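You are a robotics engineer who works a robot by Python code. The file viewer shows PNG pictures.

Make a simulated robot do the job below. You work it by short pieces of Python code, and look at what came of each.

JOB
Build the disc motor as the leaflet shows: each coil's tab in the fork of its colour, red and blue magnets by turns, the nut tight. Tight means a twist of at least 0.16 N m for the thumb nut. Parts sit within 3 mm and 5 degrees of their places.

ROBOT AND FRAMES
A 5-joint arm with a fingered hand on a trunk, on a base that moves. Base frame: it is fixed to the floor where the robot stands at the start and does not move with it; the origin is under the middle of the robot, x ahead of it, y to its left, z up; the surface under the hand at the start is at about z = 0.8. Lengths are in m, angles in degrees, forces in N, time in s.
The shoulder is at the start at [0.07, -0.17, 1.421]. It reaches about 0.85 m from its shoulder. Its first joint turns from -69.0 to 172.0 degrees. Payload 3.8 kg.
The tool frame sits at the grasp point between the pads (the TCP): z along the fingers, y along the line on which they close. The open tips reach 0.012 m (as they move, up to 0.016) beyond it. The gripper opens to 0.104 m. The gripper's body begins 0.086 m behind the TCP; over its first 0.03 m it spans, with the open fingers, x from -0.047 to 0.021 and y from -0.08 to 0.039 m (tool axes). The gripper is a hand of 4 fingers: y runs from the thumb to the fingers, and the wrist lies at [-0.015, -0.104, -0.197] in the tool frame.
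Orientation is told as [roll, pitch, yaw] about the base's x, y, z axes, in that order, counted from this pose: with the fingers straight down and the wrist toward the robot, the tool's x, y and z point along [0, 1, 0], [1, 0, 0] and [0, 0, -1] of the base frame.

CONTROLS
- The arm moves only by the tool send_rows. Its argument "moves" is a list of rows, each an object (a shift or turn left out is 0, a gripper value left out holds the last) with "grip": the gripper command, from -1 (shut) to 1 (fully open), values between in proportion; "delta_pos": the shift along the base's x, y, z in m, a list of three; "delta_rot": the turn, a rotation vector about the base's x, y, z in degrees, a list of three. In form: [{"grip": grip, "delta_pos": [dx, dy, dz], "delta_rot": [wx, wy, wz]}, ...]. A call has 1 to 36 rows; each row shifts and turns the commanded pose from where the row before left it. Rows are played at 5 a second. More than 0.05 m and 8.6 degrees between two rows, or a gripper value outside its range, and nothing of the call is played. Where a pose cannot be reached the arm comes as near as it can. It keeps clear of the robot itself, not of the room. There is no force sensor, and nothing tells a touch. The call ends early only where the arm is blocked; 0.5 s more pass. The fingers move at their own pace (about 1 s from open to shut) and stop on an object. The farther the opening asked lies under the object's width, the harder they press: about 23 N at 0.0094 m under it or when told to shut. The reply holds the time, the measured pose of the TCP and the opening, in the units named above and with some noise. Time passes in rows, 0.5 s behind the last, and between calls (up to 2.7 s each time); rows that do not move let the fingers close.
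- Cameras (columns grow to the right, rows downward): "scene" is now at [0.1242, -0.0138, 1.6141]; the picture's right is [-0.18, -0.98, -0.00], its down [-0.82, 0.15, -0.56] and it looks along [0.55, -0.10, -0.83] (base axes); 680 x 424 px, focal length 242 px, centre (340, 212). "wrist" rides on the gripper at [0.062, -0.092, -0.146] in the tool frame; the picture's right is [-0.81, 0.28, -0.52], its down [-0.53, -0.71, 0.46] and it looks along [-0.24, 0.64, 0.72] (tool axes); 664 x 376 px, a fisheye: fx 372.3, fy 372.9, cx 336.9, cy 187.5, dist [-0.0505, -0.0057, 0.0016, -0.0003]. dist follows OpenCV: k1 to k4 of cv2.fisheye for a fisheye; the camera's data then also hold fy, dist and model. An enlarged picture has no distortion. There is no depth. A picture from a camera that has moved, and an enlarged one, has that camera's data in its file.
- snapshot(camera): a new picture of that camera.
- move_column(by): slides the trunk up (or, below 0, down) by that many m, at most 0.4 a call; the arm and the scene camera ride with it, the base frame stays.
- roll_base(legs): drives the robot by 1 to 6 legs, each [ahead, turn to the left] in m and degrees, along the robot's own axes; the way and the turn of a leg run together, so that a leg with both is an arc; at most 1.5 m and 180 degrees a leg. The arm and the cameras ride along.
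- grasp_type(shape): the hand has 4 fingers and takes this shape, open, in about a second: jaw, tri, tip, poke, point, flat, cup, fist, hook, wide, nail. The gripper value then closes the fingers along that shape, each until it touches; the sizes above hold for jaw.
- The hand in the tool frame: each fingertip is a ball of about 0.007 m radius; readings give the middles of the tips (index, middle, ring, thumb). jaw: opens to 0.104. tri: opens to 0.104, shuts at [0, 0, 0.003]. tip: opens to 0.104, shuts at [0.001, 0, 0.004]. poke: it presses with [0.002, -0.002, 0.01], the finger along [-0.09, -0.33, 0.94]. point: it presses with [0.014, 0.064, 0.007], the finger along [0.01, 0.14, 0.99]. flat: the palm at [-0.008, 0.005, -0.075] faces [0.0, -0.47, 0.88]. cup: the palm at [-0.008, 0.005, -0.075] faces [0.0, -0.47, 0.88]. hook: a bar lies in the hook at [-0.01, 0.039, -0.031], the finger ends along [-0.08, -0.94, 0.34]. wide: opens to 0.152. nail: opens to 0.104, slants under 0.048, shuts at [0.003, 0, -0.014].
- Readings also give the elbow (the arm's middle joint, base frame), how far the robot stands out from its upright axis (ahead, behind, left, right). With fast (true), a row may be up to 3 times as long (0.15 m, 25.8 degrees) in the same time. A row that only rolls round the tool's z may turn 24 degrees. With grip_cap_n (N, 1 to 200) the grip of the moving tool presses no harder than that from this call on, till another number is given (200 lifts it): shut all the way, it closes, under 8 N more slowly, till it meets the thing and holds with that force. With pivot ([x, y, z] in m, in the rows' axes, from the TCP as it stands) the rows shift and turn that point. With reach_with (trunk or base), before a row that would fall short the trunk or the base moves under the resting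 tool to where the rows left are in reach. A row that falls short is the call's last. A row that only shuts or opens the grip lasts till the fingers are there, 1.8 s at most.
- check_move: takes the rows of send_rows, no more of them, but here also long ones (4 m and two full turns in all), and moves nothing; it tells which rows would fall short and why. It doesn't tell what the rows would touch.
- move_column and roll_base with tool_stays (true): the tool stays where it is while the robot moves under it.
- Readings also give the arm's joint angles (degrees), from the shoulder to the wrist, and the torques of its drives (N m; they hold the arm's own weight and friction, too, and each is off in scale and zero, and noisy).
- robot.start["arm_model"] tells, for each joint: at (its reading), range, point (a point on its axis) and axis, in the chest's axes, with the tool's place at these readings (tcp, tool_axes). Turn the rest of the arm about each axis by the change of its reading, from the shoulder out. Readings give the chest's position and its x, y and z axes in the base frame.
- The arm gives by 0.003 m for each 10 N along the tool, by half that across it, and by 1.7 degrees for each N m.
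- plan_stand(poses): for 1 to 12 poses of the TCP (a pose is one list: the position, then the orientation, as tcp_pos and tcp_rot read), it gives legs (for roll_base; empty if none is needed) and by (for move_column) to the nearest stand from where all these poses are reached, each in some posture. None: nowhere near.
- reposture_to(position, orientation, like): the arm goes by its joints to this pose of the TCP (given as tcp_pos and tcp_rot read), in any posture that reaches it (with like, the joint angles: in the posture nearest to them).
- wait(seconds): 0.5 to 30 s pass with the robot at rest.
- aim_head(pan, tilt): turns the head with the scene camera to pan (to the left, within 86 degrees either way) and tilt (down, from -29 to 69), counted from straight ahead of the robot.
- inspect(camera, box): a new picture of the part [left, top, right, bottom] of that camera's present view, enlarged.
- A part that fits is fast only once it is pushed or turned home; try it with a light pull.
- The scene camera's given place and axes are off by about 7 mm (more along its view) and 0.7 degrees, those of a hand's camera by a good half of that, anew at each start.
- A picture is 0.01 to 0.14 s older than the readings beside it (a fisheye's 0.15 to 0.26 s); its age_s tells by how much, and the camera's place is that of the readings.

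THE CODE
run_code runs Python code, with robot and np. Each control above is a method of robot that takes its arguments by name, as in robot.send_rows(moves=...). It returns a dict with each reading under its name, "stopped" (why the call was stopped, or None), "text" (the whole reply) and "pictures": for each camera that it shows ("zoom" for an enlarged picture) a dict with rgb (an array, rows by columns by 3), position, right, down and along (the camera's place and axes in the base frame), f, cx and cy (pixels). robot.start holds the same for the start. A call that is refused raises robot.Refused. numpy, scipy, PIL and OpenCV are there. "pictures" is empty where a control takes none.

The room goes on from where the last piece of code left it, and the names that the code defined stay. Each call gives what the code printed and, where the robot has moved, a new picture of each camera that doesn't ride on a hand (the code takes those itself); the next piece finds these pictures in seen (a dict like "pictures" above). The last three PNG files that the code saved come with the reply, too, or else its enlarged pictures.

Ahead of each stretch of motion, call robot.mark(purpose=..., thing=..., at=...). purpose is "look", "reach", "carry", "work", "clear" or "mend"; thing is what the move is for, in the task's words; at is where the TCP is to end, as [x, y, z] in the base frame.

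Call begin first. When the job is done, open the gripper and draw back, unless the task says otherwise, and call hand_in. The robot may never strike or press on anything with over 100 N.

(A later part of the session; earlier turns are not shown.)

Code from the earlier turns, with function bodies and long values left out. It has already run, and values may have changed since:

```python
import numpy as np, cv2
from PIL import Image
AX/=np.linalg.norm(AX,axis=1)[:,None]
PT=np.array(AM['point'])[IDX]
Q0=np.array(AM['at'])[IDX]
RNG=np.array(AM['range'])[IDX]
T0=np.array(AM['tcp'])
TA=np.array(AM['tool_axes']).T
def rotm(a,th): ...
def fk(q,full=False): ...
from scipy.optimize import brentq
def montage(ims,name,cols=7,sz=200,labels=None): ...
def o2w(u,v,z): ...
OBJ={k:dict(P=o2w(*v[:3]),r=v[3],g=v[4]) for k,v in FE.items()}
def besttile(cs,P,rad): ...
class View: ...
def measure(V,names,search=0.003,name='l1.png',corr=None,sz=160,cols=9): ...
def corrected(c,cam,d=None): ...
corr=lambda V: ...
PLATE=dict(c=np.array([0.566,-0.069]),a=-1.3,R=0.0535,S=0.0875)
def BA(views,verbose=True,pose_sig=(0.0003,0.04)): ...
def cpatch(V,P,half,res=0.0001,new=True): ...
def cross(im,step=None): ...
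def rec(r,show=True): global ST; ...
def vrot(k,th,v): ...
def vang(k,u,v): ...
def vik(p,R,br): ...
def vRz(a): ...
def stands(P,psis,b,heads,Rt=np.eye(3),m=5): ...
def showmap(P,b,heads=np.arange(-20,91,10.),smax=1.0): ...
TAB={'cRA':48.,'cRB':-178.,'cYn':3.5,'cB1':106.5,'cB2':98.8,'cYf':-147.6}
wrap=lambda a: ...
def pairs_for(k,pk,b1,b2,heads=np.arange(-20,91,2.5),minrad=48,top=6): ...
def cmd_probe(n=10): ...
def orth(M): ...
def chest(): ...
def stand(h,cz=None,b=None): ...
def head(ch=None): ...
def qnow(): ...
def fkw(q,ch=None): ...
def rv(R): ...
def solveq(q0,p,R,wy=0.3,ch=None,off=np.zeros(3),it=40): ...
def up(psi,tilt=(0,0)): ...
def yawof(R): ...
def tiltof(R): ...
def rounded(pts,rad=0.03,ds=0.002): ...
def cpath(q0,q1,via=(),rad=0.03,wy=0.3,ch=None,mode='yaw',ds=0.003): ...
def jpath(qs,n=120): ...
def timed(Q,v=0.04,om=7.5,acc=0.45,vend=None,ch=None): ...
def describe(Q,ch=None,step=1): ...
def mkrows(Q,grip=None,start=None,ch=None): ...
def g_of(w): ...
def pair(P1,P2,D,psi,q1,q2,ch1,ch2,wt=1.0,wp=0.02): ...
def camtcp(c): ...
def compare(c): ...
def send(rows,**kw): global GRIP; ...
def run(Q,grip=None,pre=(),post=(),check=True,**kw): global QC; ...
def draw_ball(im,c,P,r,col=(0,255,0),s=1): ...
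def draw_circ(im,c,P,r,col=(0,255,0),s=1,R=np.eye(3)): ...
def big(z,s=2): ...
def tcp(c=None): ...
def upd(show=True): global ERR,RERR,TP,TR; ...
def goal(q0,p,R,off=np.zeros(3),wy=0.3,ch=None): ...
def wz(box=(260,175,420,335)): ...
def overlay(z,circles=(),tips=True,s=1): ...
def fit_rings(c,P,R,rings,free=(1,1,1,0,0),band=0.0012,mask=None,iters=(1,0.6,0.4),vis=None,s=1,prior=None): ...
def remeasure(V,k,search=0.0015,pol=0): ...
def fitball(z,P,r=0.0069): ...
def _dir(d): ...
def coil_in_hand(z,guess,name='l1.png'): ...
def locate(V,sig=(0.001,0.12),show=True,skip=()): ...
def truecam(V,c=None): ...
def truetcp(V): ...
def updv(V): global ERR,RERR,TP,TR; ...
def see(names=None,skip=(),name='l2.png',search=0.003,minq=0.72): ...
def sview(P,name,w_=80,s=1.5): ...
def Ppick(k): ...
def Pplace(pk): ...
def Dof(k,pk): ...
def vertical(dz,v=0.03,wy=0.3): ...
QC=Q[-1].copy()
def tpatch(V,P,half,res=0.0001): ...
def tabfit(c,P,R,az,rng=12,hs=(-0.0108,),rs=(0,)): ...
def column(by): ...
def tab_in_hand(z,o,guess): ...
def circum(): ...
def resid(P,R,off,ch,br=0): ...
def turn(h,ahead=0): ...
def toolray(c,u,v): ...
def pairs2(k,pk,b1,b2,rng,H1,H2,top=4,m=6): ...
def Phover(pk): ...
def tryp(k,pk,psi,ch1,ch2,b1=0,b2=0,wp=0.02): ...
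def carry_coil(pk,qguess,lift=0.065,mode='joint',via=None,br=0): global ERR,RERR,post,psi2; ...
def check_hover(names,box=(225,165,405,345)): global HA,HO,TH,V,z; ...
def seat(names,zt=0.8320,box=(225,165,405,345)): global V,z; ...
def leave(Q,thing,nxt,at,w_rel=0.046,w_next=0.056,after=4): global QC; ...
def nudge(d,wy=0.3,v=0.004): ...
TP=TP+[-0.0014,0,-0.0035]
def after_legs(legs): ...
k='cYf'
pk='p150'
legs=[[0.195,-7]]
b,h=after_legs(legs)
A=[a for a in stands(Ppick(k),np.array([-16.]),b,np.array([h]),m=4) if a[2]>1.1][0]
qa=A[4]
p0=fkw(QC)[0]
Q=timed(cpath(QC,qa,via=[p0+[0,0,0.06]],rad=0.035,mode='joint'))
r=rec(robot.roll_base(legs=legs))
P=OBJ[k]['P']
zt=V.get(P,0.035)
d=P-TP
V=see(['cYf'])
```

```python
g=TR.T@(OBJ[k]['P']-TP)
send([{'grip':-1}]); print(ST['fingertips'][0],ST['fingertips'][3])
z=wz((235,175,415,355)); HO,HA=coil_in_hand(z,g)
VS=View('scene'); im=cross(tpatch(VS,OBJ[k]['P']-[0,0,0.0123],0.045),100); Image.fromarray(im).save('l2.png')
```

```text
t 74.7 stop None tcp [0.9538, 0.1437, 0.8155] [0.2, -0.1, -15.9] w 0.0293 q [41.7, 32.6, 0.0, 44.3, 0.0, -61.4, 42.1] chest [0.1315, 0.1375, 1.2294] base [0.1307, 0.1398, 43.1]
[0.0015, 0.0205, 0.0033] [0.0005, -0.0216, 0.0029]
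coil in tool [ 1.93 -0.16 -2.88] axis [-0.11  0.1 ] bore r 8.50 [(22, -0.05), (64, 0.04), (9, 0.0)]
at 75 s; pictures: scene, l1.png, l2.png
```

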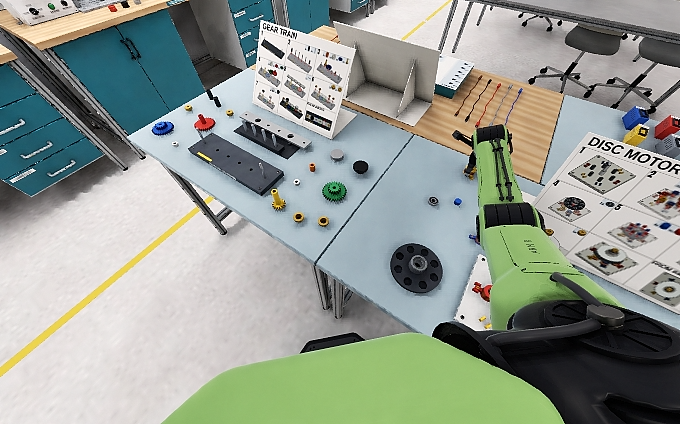

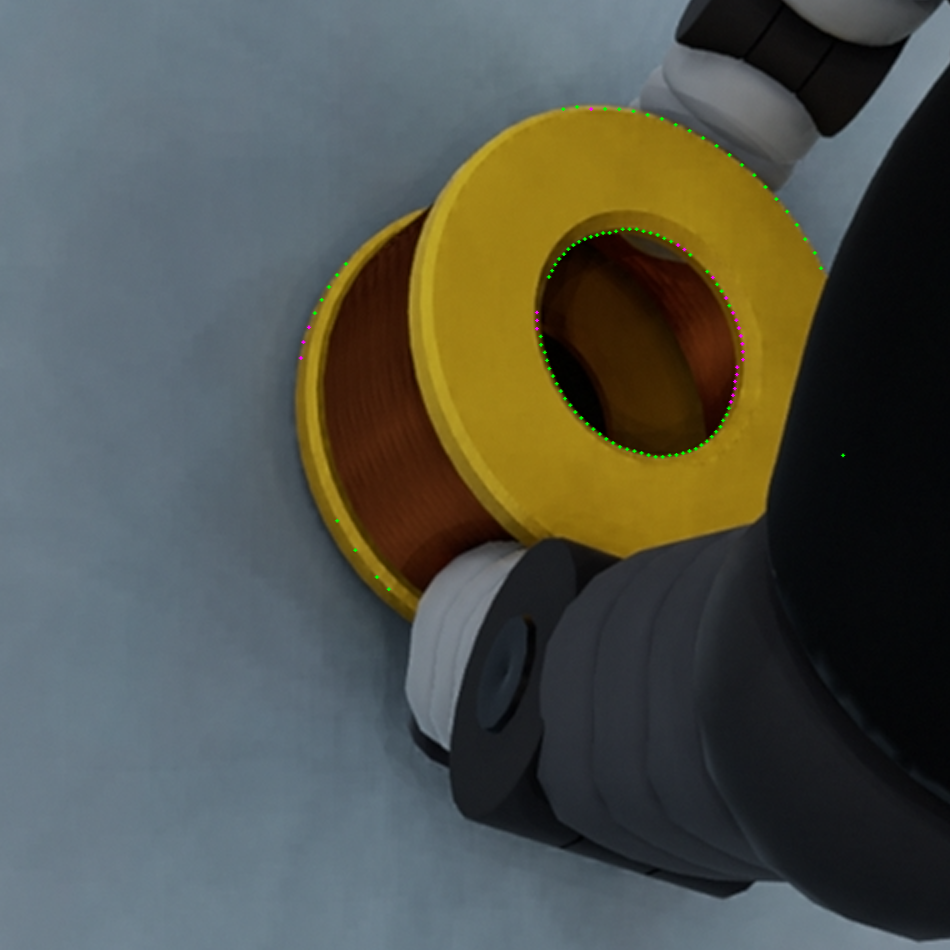

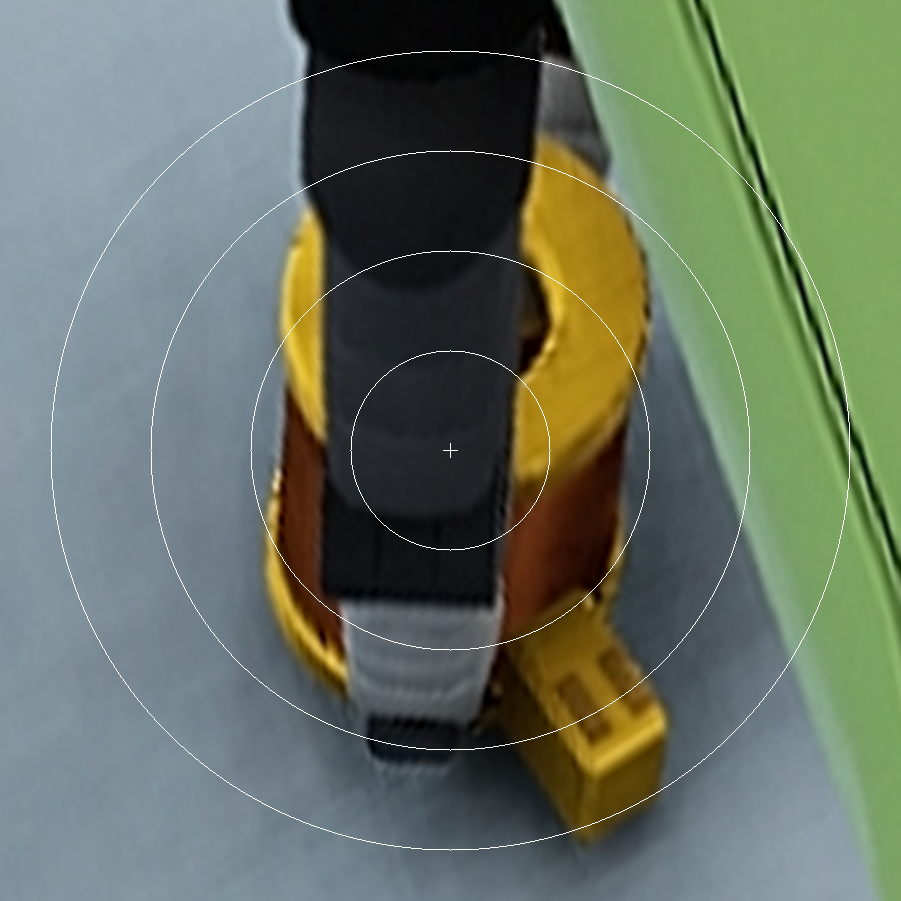

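```python
TH=-130.1; post=OBJ[pk]['P'].copy(); psi2=wrap(150+PLATE['a']-TH); GT=np.array([-0.28,0.3]); Phov=np.r_[post[:2],0.8595]
def chz(cz): c,C=chest(); c=c.copy(); c[2]=cz; return c,C
CZn=brentq(lambda cz:resid(Phov,up(psi2,GT),HO,chz(cz))[1],1.33,1.45); ch2=chz(CZn); qv,_=resid(Phov,up(psi2,GT),HO,ch2); print(psi2,CZn,qv)
p0=fkw(QC,ch2)[0]; pe=fkw(qv,ch2)[0]
Qp=cpath(QC,qv,via=[pe+[0.03,0.09,0.05],pe+[0,0.008,0.02]],rad=[0.08,0.015],ch=ch2,mode='joint'); Q=timed(Qp,vend=0.008,ch=ch2); describe(Q,ch2,step=2); print(Q.min(0).round(),Q.max(0).round())
```

```text
-81.09806824944872 1.3825276500437893 [ -33.41203509   30.77593235  117.83844635 -108.68587479  135.67265566]
0 [0.953 0.148 0.968] yaw -15.3 [0.1 0.1] [ 42.  32.  44. -61.  42.]
2 [0.93  0.142 0.964] yaw -19.6 [0.9 0.2] [ 36.  33.  54. -68.  48.]
4 [0.866 0.128 0.955] yaw -30.4 [2.4 0.2] [ 24.  33.  73. -83.  63.]
6 [0.792 0.111 0.944] yaw -41.1 [ 3.2 -0.1] [ 12.  34.  89. -96.  78.]
8 [0.718 0.094 0.933] yaw -49.1 [ 3.6 -0.3] [   2.   33.  103. -105.   91.]
10 [0.643 0.077 0.922] yaw -56.5 [ 4.5 -0.4] [  -9.   32.  114. -112.  102.]
12 [0.571 0.056 0.91 ] yaw -68.1 [ 5.4 -1. ] [ -18.   29.  122. -118.  116.]
14 [0.525 0.011 0.891] yaw -76.9 [ 2.6 -0.7] [ -27.   29.  124. -117.  128.]
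16 [ 0.513 -0.022  0.878] yaw -78.8 [0.2 0.1] [ -32.   31.  122. -113.  133.]
18 [ 0.51  -0.034  0.864] yaw -80.4 [-0.3  0.3] [ -34.   31.  119. -110.  135.]
20 [ 0.51  -0.037  0.857] yaw -81.1 [-0.3  0.3] [ -33.   31.  118. -109.  136.]
[ -34.   28.   44. -119.   42.] [ 42.  34. 124. -61. 136.]
at 75 s; pictures: none, as the robot has not moved
```

```python
def solveq(q0,p,R,wy=0.3,ch=None,off=np.zeros(3),it=40,m=4):
    c,C=ch or chest(); p=C.T@(np.array(p)-c); R=C.T@R; q=np.array(q0,float); W=np.array([300,300,300,1,1,wy]); lo,hi=RNG[:,0]+m,RNG[:,1]-m
    for _ in range(it):
        Rr=np.eye(3); t=np.zeros(3); ax=[];pt=[]
        for i in range(5):
            ax.append(Rr@AX[i]); pt.append(Rr@PT[i]+t); Ri=rotm(AX[i],np.radians(q[i]-Q0[i])); t=Rr@(PT[i]-Ri@PT[i])+t; Rr=Rr@Ri
        Rt=Rr@TA; pp=Rr@T0+t+Rt@off; ax=np.array(ax)
        E=R@Rt.T; yw=np.arctan2(E[1,0]-E[0,1],E[0,0]+E[1,1]); tl=rv(rotm(np.array([0,0,1.]),-yw)@E)
        e=np.r_[p-pp,tl[0],tl[1],yw]; J=np.r_[np.cross(ax,pp-np.array(pt)).T,ax.T]; A=J*W[:,None]; fr=np.ones(5,bool); dq=np.zeros(5)
        for _2 in range(3):
            Af=A[:,fr]; dq[fr]=np.linalg.solve(Af.T@Af+1e-3*np.eye(fr.sum()),Af.T@(e*W-A[:,~fr]@dq[~fr])); qn=q+np.degrees(dq); bad=fr&((qn<lo)|(qn>hi))
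            if not bad.any(): break
            fr&=~bad; dq[bad]=np.radians(np.clip(qn,lo,hi)-q)[bad]
        n=np.abs(dq).max(); q+=np.degrees(dq*min(1,0.15/max(n,1e-9)))
        if n<1e-6: break
    return q,np.r_[e[:3]*1e3,np.degrees(e[3:])]
robot.mark(purpose='carry',thing='far yellow coil',at=np.r_[post[:2],0.83].tolist())
column(CZn-chest()[0][2])
ERR=np.array([0,0,0.0005]); RERR=np.eye(3); q1,e=goal(qv,Phov,up(psi2,GT),off=HO); print(e.round(2)); pe=fkw(q1)[0]
Q=timed(cpath(QC,q1,via=[pe+[0.03,0.09,0.045],pe+[0,0.008,0.018]],rad=[0.08,0.015],mode='joint'),vend=0.008); describe(Q,step=3); print(Q.min(0).round(),Q.max(0).round())
run(Q)
```

```text
t 77.1 stop None tcp [0.9549, 0.144, 0.9679] [0.2, 0.0, -15.9] w 0.0286 q [41.8, 32.5, 0.0, 44.1, 0.0, -61.3, 42.0] chest [0.133, 0.1365, 1.3817] base [0.1307, 0.1397, 43.1]
q-qc [-0.08  0.24 -0.01  0.05  0.46]
[ 0.    0.   -0.   -0.09  0.01  0.28]
0 [0.954 0.147 0.967] yaw -15.3 [0.1 0.1] [ 42.  32.  44. -61.  42.]
3 [0.902 0.135 0.958] yaw -24.7 [1.7 0.2] [ 30.  33.  63. -76.  55.]
6 [0.793 0.11  0.941] yaw -40.9 [ 3.4 -0.1] [ 12.  34.  89. -96.  78.]
9 [0.682 0.085 0.924] yaw -52.5 [ 4.1 -0.3] [  -4.   33.  108. -108.   96.]
12 [0.573 0.057 0.905] yaw -59.2 [6.6 0.3] [ -21.   31.  123. -111.  111.]
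15 [ 0.518 -0.007  0.881] yaw -74.1 [2.8 0.2] [ -32.   31.  124. -111.  129.]
18 [ 0.51  -0.033  0.863] yaw -80.7 [-0.1  0.2] [ -33.   31.  120. -110.  135.]
20 [ 0.51  -0.037  0.856] yaw -81.4 [-0.2  0.3] [ -33.   31.  118. -109.  136.]
[ -33.   30.   44. -111.   42.] [ 42.  34. 126. -61. 136.]
t 82.2 stop None tcp [0.5108, -0.0402, 0.8581] [0.4, -0.8, -81.9] w 0.0282 q [-33.4, 31.0, 0.0, 117.9, 0.0, -109.3, 136.3] chest [0.1308, 0.1382, 1.3816] base [0.1307, 0.1398, 43.1]
q-qc [-0.02  0.41 -0.14 -0.3   0.46]
at 82 s; pictures: scene
```

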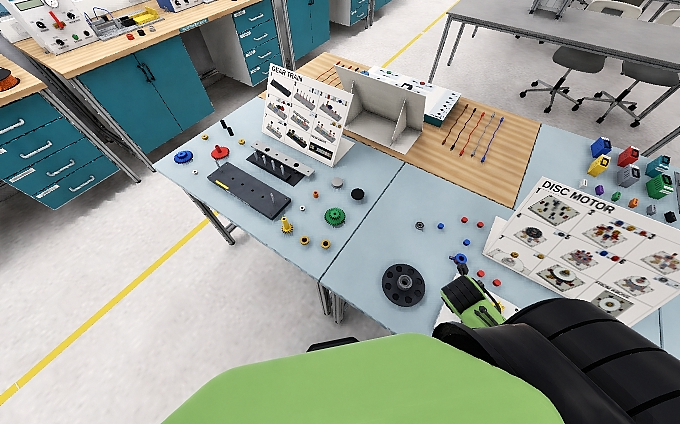

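```python
V=see(['s1','s2','s4','mR3','mR4','ring','p-150','p30','p90','p-30','p-90','top','spacer','mB3']); z=wz((235,175,415,355)); HO,HA=coil_in_hand(z,HO)
print('coil-post',((TP+TR@HO-post)*1e3).round(2),'tab-fork',round(wrap(TH+yawof(TR)-float(pk[1:])-PLATE['a']),2),'tips',ST['fingertips'][0],ST['fingertips'][3])
Image.fromarray(V.base['rgb']).resize((1328,752),Image.LANCZOS).save('l3.png')
```

```text
view shift [ 1.96  1.28 -1.25] [ 0.02  0.01 -0.04] {'s1': 0.07, 's2': 0.02, 'mR3': 0.05, 'mR4': 0.08, 'ring': 0.12, 'mB3': 0.06}
true tcp [ 0.5111 -0.0378  0.8568] yaw -81.75 tilt [-0.84  0.52] err [ 2.74 -2.98  0.56] [-0.59 -0.33 -0.38] true-joints [ 0.93  0.28 -0.66] true-read [ 0.32  2.41 -1.34]
coil in tool [ 2.99  0.01 -2.87] axis [-1.72  3.35] bore r 8.39 [(8, 0.27), (81, -0.06), (15, -0.08)]
coil-post [ 1.86 -1.27 25.11] tab-fork -0.65 tips [-0.0001, 0.0199, 0.0046] [0.0015, -0.0222, 0.0033]
at 82 s; pictures: l2.png, l1.png, l3.png
```

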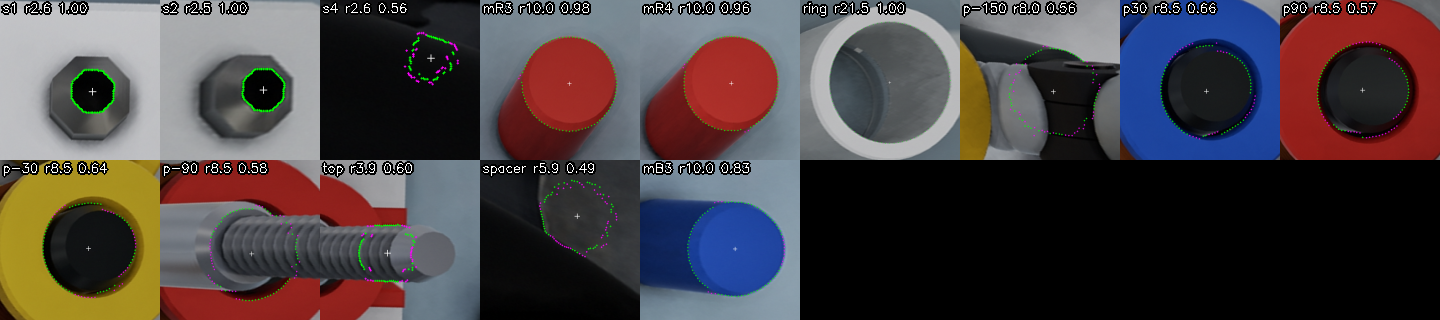

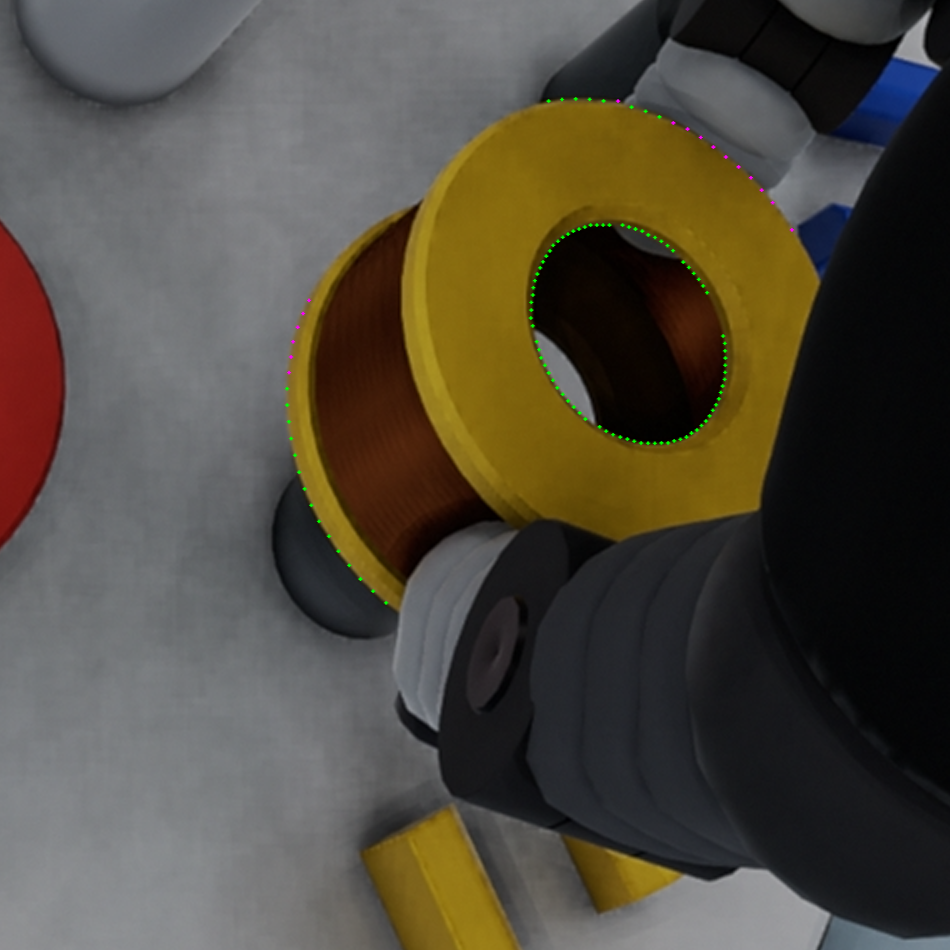

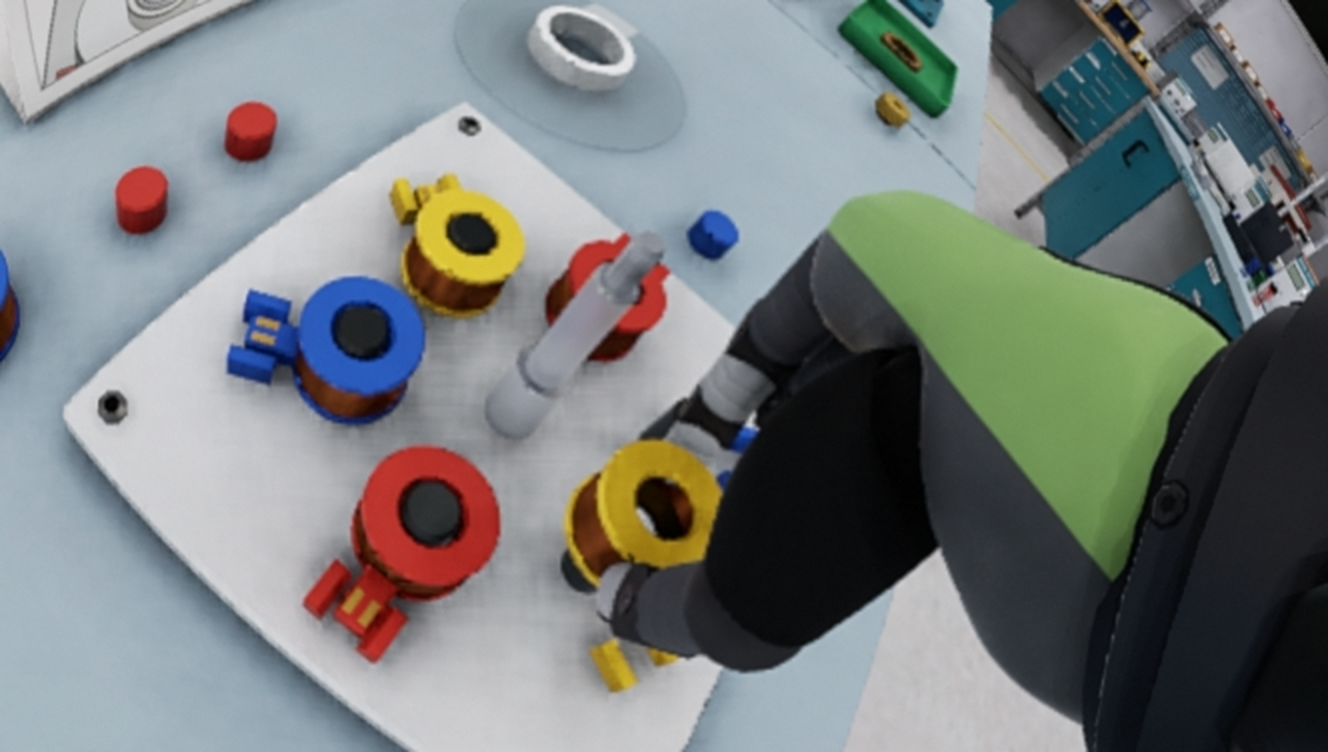

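```python
nudge([-0.0018,0.0005,-0.0005]); TP=TP+[-0.0018,0.0005,-0.0005]
tq=np.array(ST['joint torques']); column(0.8322-(TP+TR@HO)[2]); print('dtorque',(np.array(ST['joint torques'])-tq).round(2))
V=see(['s1','s2','mR3','mR4','ring','mB3'],name=None); z=wz((235,195,415,375)); Image.fromarray(big(z,1.5)).save('l1.png')
print('coil-post',((TP+TR@HO-post)*1e3).round(2),'tips',ST['fingertips'][0],ST['fingertips'][3])
```

```text
nudge [-1.8  0.5 -0.5] [-0.11  0.01  0.34]
t 82.9 stop None tcp [0.5095, -0.04, 0.8589] [0.4, -0.8, -82.2] w 0.0282 q [-33.5, 30.7, 0.0, 118.2, 0.0, -109.8, 136.7] chest [0.1307, 0.1382, 1.3816] base [0.1307, 0.1398, 43.1]
q-qc [-0.09  0.35  0.12 -0.68  0.64]
t 83.9 stop None tcp [0.5085, -0.038, 0.8314] [0.5, -0.8, -82.2] w 0.0286 q [-33.4, 30.7, 0.0, 118.1, 0.0, -109.7, 136.6] chest [0.131, 0.1382, 1.3554] base [0.1307, 0.1398, 43.1]
q-qc [ 0.01  0.35  0.02 -0.58  0.54]
dtorque [-1.33 -0.44 -0.03 -0.87 -0.01 -0.08 -0.07]
view shift [ 0.99  0.79 -0.33] [ 0.04 -0.02  0.01] {'s1': 0.04, 's2': 0.09, 'mR3': 0.04, 'mR4': 0.04, 'mB3': 0.05}
true tcp [ 0.5097 -0.0368  0.8314] yaw -82.15 tilt [-0.78  0.49] err [ 2.96 -2.41  1.89] [-0.61 -0.34 -0.43] true-joints [ 1.69  0.47 -0.04] true-read [1.23 1.2  0.01]
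coil-post [ 0.48 -0.31 -0.23] tips [0.0008, 0.019, 0.0035] [-0.0002, -0.0225, 0.0014]
at 84 s; pictures: scene, l1.png
```

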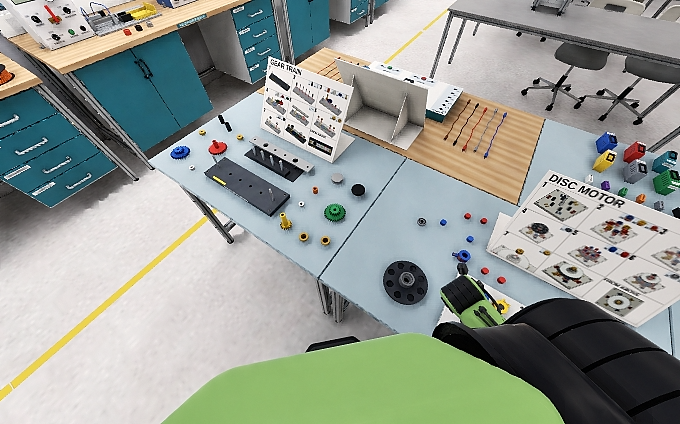

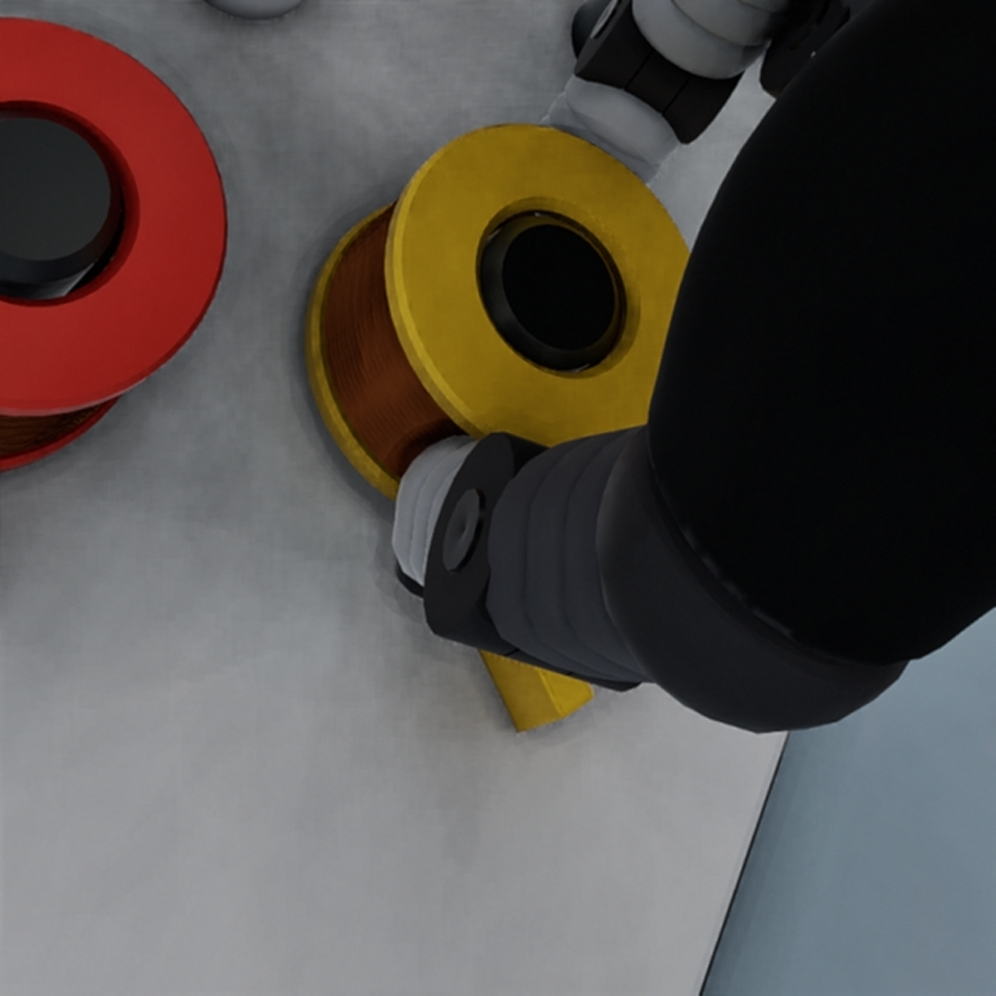

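```python
p,R=fkw(QC); q1,e=solveq(QC,p+[0,0,-0.0025],R); run(np.array([QC,(QC+q1)/2,q1]))
robot.mark(purpose='clear',thing='far yellow coil',at=(p+[0,0,0.09]).tolist())
send([{'grip':g_of(0.046)}])
p,R=fkw(QC); q1,e=solveq(QC,p+[0,0.025,0.105],R); print(q1,e.round(1))
Q=timed(cpath(QC,q1,via=[p+[0,0,0.04]],rad=0.02,mode='joint')); describe(Q)
k='cB2'; pk='p-150'
for h in (0,2,4,6):
  for cz in (1.17,1.19,1.21):
    r=tryp(k,pk,7,stand(h,cz),stand(h,cz),0,1,wp=0.05)
    if r: print(h,cz,round(r[0],1),round(r[0]+Dof(k,pk),1),r[1].round(1),r[2][0].round(),r[2][1].round())
```

```text
t 84.4 stop None tcp [0.5082, -0.0394, 0.8292] [0.2, -0.8, -82.1] w 0.0285 q [-33.3, 30.6, 0.0, 117.8, 0.0, -109.4, 136.5] chest [0.131, 0.1381, 1.3555] base [0.1307, 0.1398, 43.1]
q-qc [-0.07  0.47  0.27 -0.59  0.37]
t 86.5 stop None tcp [0.5086, -0.0377, 0.8286] [0.1, -0.7, -82.2] w 0.0467 q [-33.2, 30.4, 0.0, 117.5, 0.0, -109.3, 136.4] chest [0.1309, 0.1383, 1.3555] base [0.1307, 0.1398, 43.1]
[ -36.67977654   41.57067171  140.         -111.           60.73519514] [ -0.1   0.1   0.3  10.  -29.  -78.2]
0 [ 0.507 -0.034  0.827] yaw -82.0 [-0.1  0.2] [ -33.   30.  118. -109.  136.]
1 [ 0.507 -0.034  0.832] yaw -80.2 [-0.1 -0.3] [ -34.   31.  119. -109.  135.]
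2 [ 0.507 -0.034  0.845] yaw -75.6 [-0.3 -1.5] [ -35.   32.  122. -110.  131.]
3 [ 0.507 -0.033  0.861] yaw -69.0 [-0.4 -3.5] [ -37.   34.  125. -111.  126.]
4 [ 0.507 -0.031  0.872] yaw -62.4 [-0.2 -5.9] [ -37.   36.  128. -111.  120.]
5 [ 0.507 -0.029  0.88 ] yaw -55.8 [ 0.4 -8.6] [ -38.   37.  130. -111.  114.]
6 [ 0.507 -0.027  0.887] yaw -49.3 [  1.2 -11.3] [ -38.   38.  131. -111.  108.]
7 [ 0.507 -0.024  0.894] yaw -42.9 [  2.3 -14. ] [ -38.   39.  133. -111.  101.]
8 [ 0.507 -0.022  0.9  ] yaw -36.4 [  3.5 -16.6] [ -38.   40.  134. -111.   95.]
9 [ 0.507 -0.019  0.906] yaw -29.8 [  4.9 -19.2] [ -38.   40.  135. -111.   88.]
10 [ 0.507 -0.017  0.913] yaw -23.3 [  6.6 -21.6] [ -38.   41.  136. -111.   81.]
11 [ 0.507 -0.014  0.919] yaw -16.7 [  8.5 -23.9] [ -37.   41.  138. -111.   74.]
12 [ 0.507 -0.012  0.926] yaw -10.1 [ 10.5 -26. ] [ -37.   41.  139. -111.   67.]
13 [ 0.507 -0.01   0.93 ] yaw -5.5 [ 12.  -27.3] [ -37.   42.  140. -111.   63.]
14 [ 0.507 -0.009  0.932] yaw -3.8 [ 12.6 -27.8] [ -37.   42.  140. -111.   61.]
0 1.17 27.3 134.6 [10.3 -5.9] [ 31.  -7.  93. -98. -27.] [-52. 153. 116.  31.  25.]
0 1.19 32.8 140.1 [13.1 -7.1] [ 31.  -8.  89. -96. -33.] [-55. 155. 117.  26.  19.]
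0 1.21 38.9 146.2 [16.  -7.9] [ 31.  -8.  85. -95. -39.] [-58. 157. 117.  21.  13.]
2 1.17 14.2 121.5 [ 4.7 -2.4] [ 26.  -5. 100. -94. -12.] [-52. 146. 113.  35.  36.]
2 1.19 19.2 126.5 [ 8.1 -4.3] [ 27.  -5.  95. -93. -18.] [-55. 148. 115.  30.  31.]
2 1.21 25.7 133.0 [11.8 -6.2] [ 28.  -5.  90. -93. -24.] [-58. 150. 116.  24.  24.]
4 1.17 6.1 113.4 [-1.4  0.6] [ 21.  -2. 106. -89.  -2.] [-52. 138. 110.  41.  42.]
4 1.19 9.1 116.4 [ 2.4 -1.1] [ 22.  -2. 101. -89.  -5.] [-55. 140. 112.  35.  38.]
4 1.21 13.9 121.2 [ 6.7 -3.3] [ 23.  -2.  96. -89. -11.] [-57. 143. 113.  28.  33.]
6 1.17 1.8 109.1 [-7.3  2.8] [ 16.   1. 111. -82.   5.] [-53. 131. 107.  46.  45.]
6 1.19 3.4 110.7 [-3.3  1.3] [ 17.   1. 107. -83.   3.] [-55. 133. 108.  40.  42.]
6 1.21 6.0 113.3 [ 1.2 -0.5] [ 19.   0. 102. -85.  -0.] [-57. 136. 110.  33.  39.]
at 87 s; pictures: scene
```

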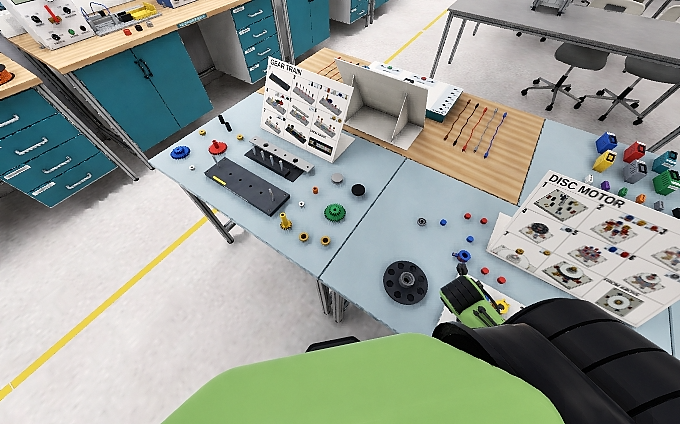

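```python
column(0.09)
robot.mark(purpose='reach',thing='last blue coil',at=Ppick(k).tolist())
turn(4.3)
f=lambda cz:tryp(k,pk,7,chz(cz),chz(cz),0,1,wp=0.05)
CZn=brentq(lambda cz:f(cz)[1][0],1.14,1.23); a,tl,(qa,qb)=f(CZn); print(CZn,a,a+Dof(k,pk),tl,qa.round(),qb.round())
Q=timed(jpath([QC,qa])); describe(Q,step=3)
```

```text
t 88.1 stop None tcp [0.5067, -0.0393, 0.9167] [0.2, -0.5, -82.4] w 0.0468 q [-33.4, 30.3, 0.0, 117.4, 0.0, -109.1, 136.5] chest [0.1318, 0.1382, 1.4455] base [0.1307, 0.1397, 43.1]
q-qc [-0.17  0.17 -0.13 -0.29  0.37]
t 90.3 stop None tcp [0.3231, -0.231, 0.9196] [0.2, -0.6, -119.7] w 0.0467 q [-33.4, 30.4, 0.0, 117.7, 0.0, -109.3, 136.5] chest [0.1317, 0.1383, 1.4455] base [0.1313, 0.1396, 5.5]
heading 5.39 q-qc [-0.17  0.27  0.17 -0.49  0.37]
1.1984608335929625 5.730574598611305 113.03250634916256 [-4.82727965e-12 -4.82928431e-03] [ 19.  -0. 103. -85.  -0.] [-56. 136. 110.  36.  40.]
0 [ 0.325 -0.227  0.917] yaw -119.4 [-0.1  0.2] [ -33.   30.  118. -109.  136.]
3 [ 0.37  -0.192  0.908] yaw -107.1 [ 7.  -4.2] [ -27.   26.  116. -106.  120.]
6 [ 0.439 -0.141  0.908] yaw -86.6 [16.1 -5.1] [ -18.   21.  113. -102.   96.]
9 [ 0.506 -0.092  0.924] yaw -64.5 [20.8 -1.2] [ -9.  16. 111. -98.  73.]
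12 [ 0.571 -0.049  0.952] yaw -42.1 [19.4  3.7] [ -0.  11. 109. -94.  50.]
15 [ 0.633 -0.009  0.992] yaw -20.5 [12.7  5.7] [  8.   6. 106. -90.  28.]
18 [0.692 0.028 1.043] yaw -0.6 [3.3 2.5] [ 16.   1. 104. -87.   7.]
20 [0.711 0.04  1.063] yaw 5.7 [-0. -0.] [ 19.  -0. 103. -85.  -0.]
at 90 s; pictures: scene
```

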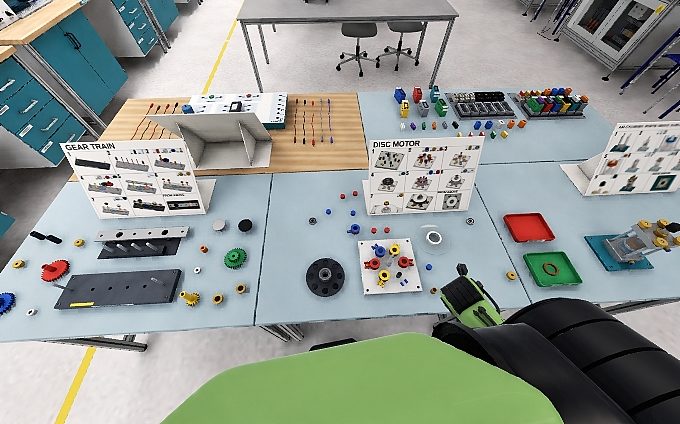

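```python
VS3=View('scene'); measure(VS3,['p-150','s1','s2','s3','s4','cB2','mR1','mR2','mR3','mR4','mB1','mB2','mB3','bL','bR','spacer','nut','hub','ring'],0.002,None,corr); locate(VS3)
Image.fromarray(tpatch(VS3,np.r_[PLATE['c'],0.8195],0.1,0.0002)).save('l1.png')
for kk in ('p90','p-90','p30','p-30','p150'):
    P=np.r_[OBJ[kk]['P'][:2],0.8318]; az=float(kk[1:])+PLATE['a']; c=VS3.get(P,0.036); r=tabfit(truecam(VS3,c),P,np.eye(3),az,hs=(-0.0123,),rs=(-0.0005,)); print(kk,r[0],round(r[1]-az,1))
pe=fkw(qa)[0]
Q=timed(cpath(QC,qa,via=[[0.52,-0.08,0.975]],rad=0.1,mode='joint')); describe(Q,step=4)
run(Q,g_of(0.056))
column(CZn-chest()[0][2]+0.0005); print(ST['elbow'])
```

```text
view shift [-0.1  -0.11  0.15] [-0.    0.   -0.02] {'p-150': 0.03, 's1': 0.08, 's2': 0.03, 's3': 0.02, 's4': 0.04, 'cB2': 0.07, 'mR1': 0.1, 'mR2': 0.04, 'mR3': 0.12, 'mR4': 0.02, 'mB1': 0.04, 'mB2': 0.09, 'mB3': 0.09, 'bL': 0.04, 'bR': 0.09, 'spacer': 0.08, 'nut': 0.03, 'hub': 0.08, 'ring': 0.04}
p90 1.2998 0.7
p-90 1.2597 2.2
p30 1.725 -1.0
p-30 0.5249 -1.0
p150 1.4736 -1.0
0 [ 0.325 -0.227  0.917] yaw -119.4 [-0.1  0.2] [ -33.   30.  118. -109.  136.]
4 [ 0.388 -0.18   0.936] yaw -99.6 [ 8.3 -4.8] [ -25.   27.  121. -109.  112.]
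8 [ 0.483 -0.108  0.965] yaw -71.6 [18.2 -3.1] [ -11.   19.  120. -109.   80.]
12 [ 0.571 -0.048  0.999] yaw -42.0 [18.3  3.5] [   2.   12.  116. -103.   50.]
16 [0.652 0.002 1.036] yaw -13.6 [9.3 5.1] [ 12.   5. 110. -94.  21.]
20 [0.711 0.04  1.063] yaw 5.7 [-0. -0.] [ 19.  -0. 103. -85.  -0.]
t 94.8 stop None tcp [0.7101, 0.036, 1.0629] [-0.1, -0.7, 5.5] w 0.0542 q [18.3, 0.0, 0.0, 104.2, 0.0, -84.8, -0.1] chest [0.1314, 0.1383, 1.4455] base [0.1313, 0.1396, 5.5]
q-qc [-0.65  0.22  0.84  0.49  0.23]
t 98.2 stop None tcp [0.7094, 0.037, 0.8177] [0.0, -0.6, 5.4] w 0.0542 q [18.4, 0.0, 0.0, 104.2, 0.0, -85.0, 0.0] chest [0.1306, 0.1364, 1.1986] base [0.1313, 0.1396, 5.5]
q-qc [-0.55  0.22  0.84  0.29  0.33]
[0.3494, -0.0105, 0.8855]
at 98 s; pictures: scene, l1.png
```

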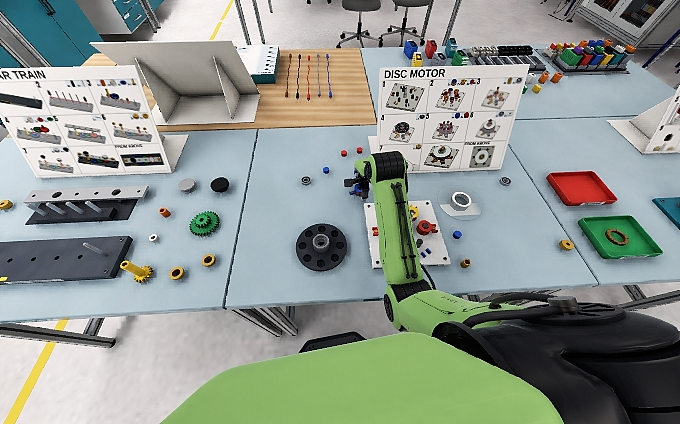

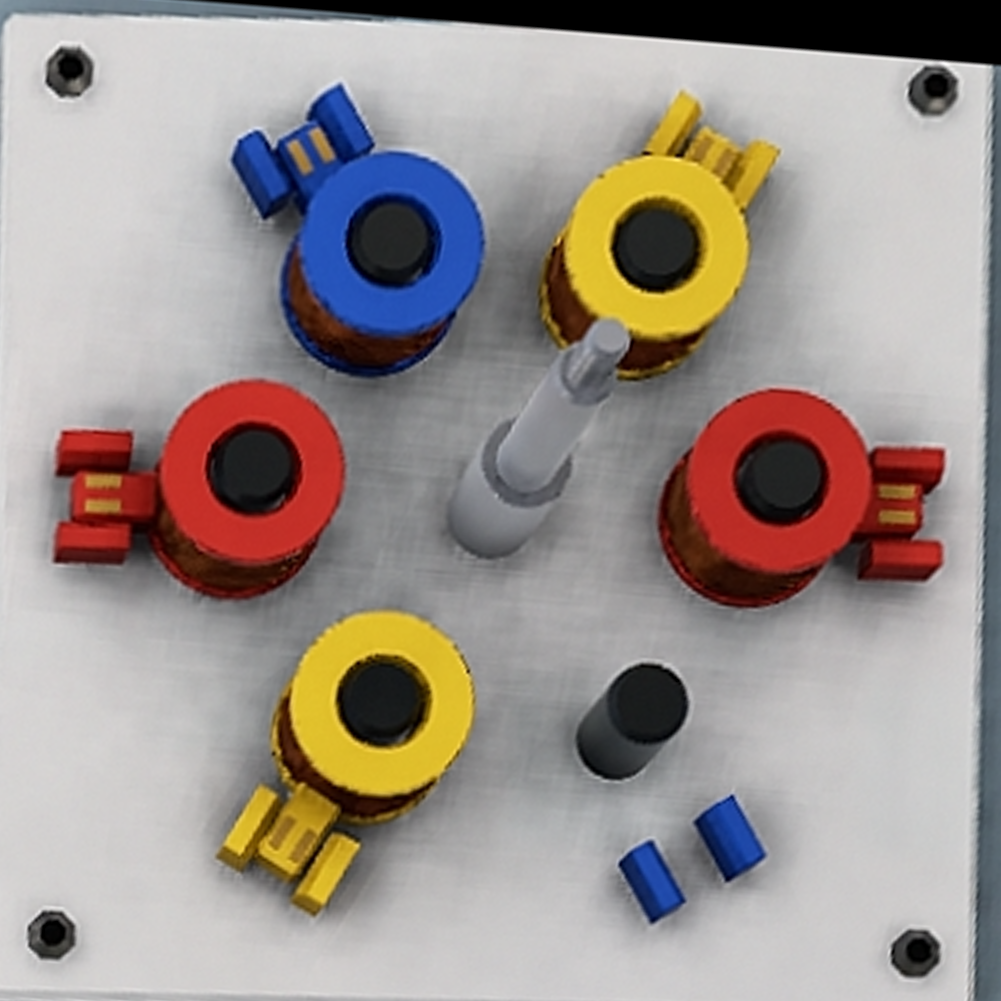

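```python
V=see(['cB2','mB2','mB1','bL','mR1','mR2']); print('coil in tool',(TR.T@(OBJ[k]['P']-TP)*1e3).round(2))
```

```text
view shift [0.79 0.2  0.12] [-0.    0.07  0.07] {'cB2': 0.11, 'mB1': 0.24, 'bL': 0.11}
true tcp [0.7101 0.0374 0.8172] yaw 5.46 tilt [-0.59  0.04] err [-0.53 -1.07  0.67] [ 0.1  -0.55 -0.32] true-joints [ 0.83  0.85 -0.39] true-read [ 0.66  0.38 -0.46]
coil in tool [ 2.34  1.58 -1.86]
at 98 s; pictures: l2.png
```

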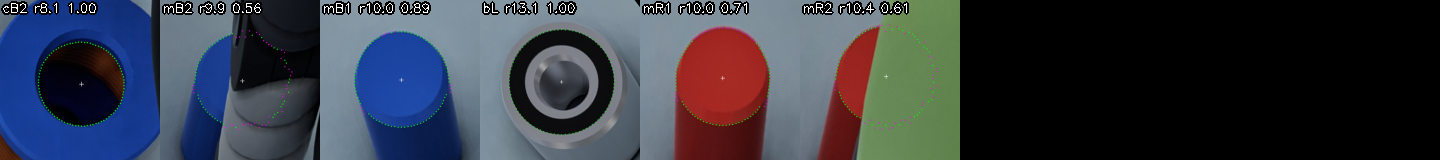

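```python
LEAF=np.array([[0.777,-0.024,0.80],[0.769,-0.444,0.80],[0.872,-0.446,1.082],[0.880,-0.026,1.082]])
_o=LEAF[0]; _ea=LEAF[1]-_o; _eb=LEAF[3]-_o
def d_leaf(P):
    d=P-_o; a=np.clip(d@_ea/(_ea@_ea),0,1); b=np.clip(d@_eb/(_eb@_eb),0,1); return np.linalg.norm(d-np.outer(a,_ea)-np.outer(b,_eb),axis=1)
def d_table(P): return np.hypot(np.maximum(0.38-P[:,0],0),np.maximum(P[:,2]-0.80,0))
MOT_R=0.07; MOT_Z=0.837
def d_motor(P):
    r_=np.hypot(*(P[:,:2]-PLATE['c']).T); return np.minimum(np.hypot(np.maximum(r_-0.006,0),np.maximum(P[:,2]-0.901,0)),np.hypot(np.maximum(r_-MOT_R,0),np.maximum(P[:,2]-MOT_Z,0)))
HANDP=np.array([[0.01,0.028,-0.07,0.013],[-0.01,0.028,-0.072,0.014],[-0.032,0.026,-0.078,0.014],[0.005,0.0,-0.098,0.018],[-0.029,0.0,-0.1,0.018],[-0.013,-0.025,-0.115,0.034],[-0.015,-0.055,-0.14,0.038],[0.003,-0.03,-0.075,0.02],[0.066,-0.10,-0.156,0.025],[0.03,-0.085,-0.155,0.015],[-0.015,-0.104,-0.197,0.058]])
def body(q,ch=None):
    c,C=ch or chest(); p,R,pts=fk(q,True); S_,E_,W_=[c+C@pts[i] for i in (1,2,3)]; p=c+C@p; R=C@R; t=np.linspace(0,1,8)[:,None]
    P=np.vstack([S_+(E_-S_)*t,E_+(W_-E_)*t,p+HANDP[:,:3]@R.T]); return P,np.r_[[0.06]*8,np.linspace(0.055,0.045,8),HANDP[:,3]]
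def clearance(Q,ch=None,show=True):
    best={}
    for i,q in enumerate(Q):
        P,r_=body(q,ch)
        for n,f in (('leaflet',d_leaf),('table',d_table),('motor',d_motor)):
            d=f(P)-r_; j=d.argmin()
            if n not in best or d[j]<best[n][0]: best[n]=(round(float(d[j]),3),i,int(j))
    if show: print('clearance',best)
    return min(v[0] for v in best.values())
clearance([QC])
d=OBJ[k]['P']-(TP+TR@[0.0003,-0.0005,0]); nudge([d[0]*0.8,d[1]*0.85,-0.0003])
send([{'grip':-1}]); print(ST['fingertips'][0],ST['fingertips'][3])
V=see(['mB1','bL'],name=None)
g=TR.T@(OBJ[k]['P']-TP); z=wz((225,165,405,345)); HO,HA=coil_in_hand(z,g); TH=tab_in_hand(z,HO,TAB[k]-yawof(TR)); print(TH+yawof(TR))
```

```text
clearance {'leaflet': (0.061, 0, 18), 'table': (0.031, 0, 7), 'motor': (0.051, 0, 12)}
nudge [ 1.49  1.89 -0.3 ] [-0.04 -0.   -0.28]
t 98.9 stop None tcp [0.7104, 0.0382, 0.8163] [0.0, -0.6, 5.6] w 0.0542 q [18.5, -0.1, 0.0, 103.8, 0.0, -84.8, 0.0] chest [0.1308, 0.1363, 1.1987] base [0.1313, 0.1396, 5.5]
q-qc [-0.69  0.32  0.88  0.29  0.59]
t 100.8 stop None tcp [0.7104, 0.0382, 0.8159] [0.0, -0.6, 5.6] w 0.0291 q [18.5, -0.1, 0.0, 103.8, 0.0, -84.7, 0.0] chest [0.1308, 0.1363, 1.1986] base [0.1313, 0.1396, 5.5]
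[-0.0009, 0.0189, 0.0037] [-0.0008, -0.0228, 0.0032]
view shift [ 0.97 -0.06 -0.05] [ 0.04 -0.01 -0.06] {'mB1': 0.08, 'bL': 0.09}
true tcp [0.7108 0.0391 0.8161] yaw 5.38 tilt [-0.66  0.21] err [-1.4  -1.14 -0.04] [ 0.24 -0.62 -0.67] true-joints [ 0.34  1.65 -0.34] true-read [0.4  0.93 0.19]
coil in tool [ 1.05 -0.79 -3.03] axis [-1.39  3.14] bore r 8.45 [(6, 0.09), (79, -0.04), (14, -0.03)]
tab in hand (4.6253, 98.6155, -0.0123, -0.0005)
103.99995187018098
at 101 s; pictures: scene, l1.png
```

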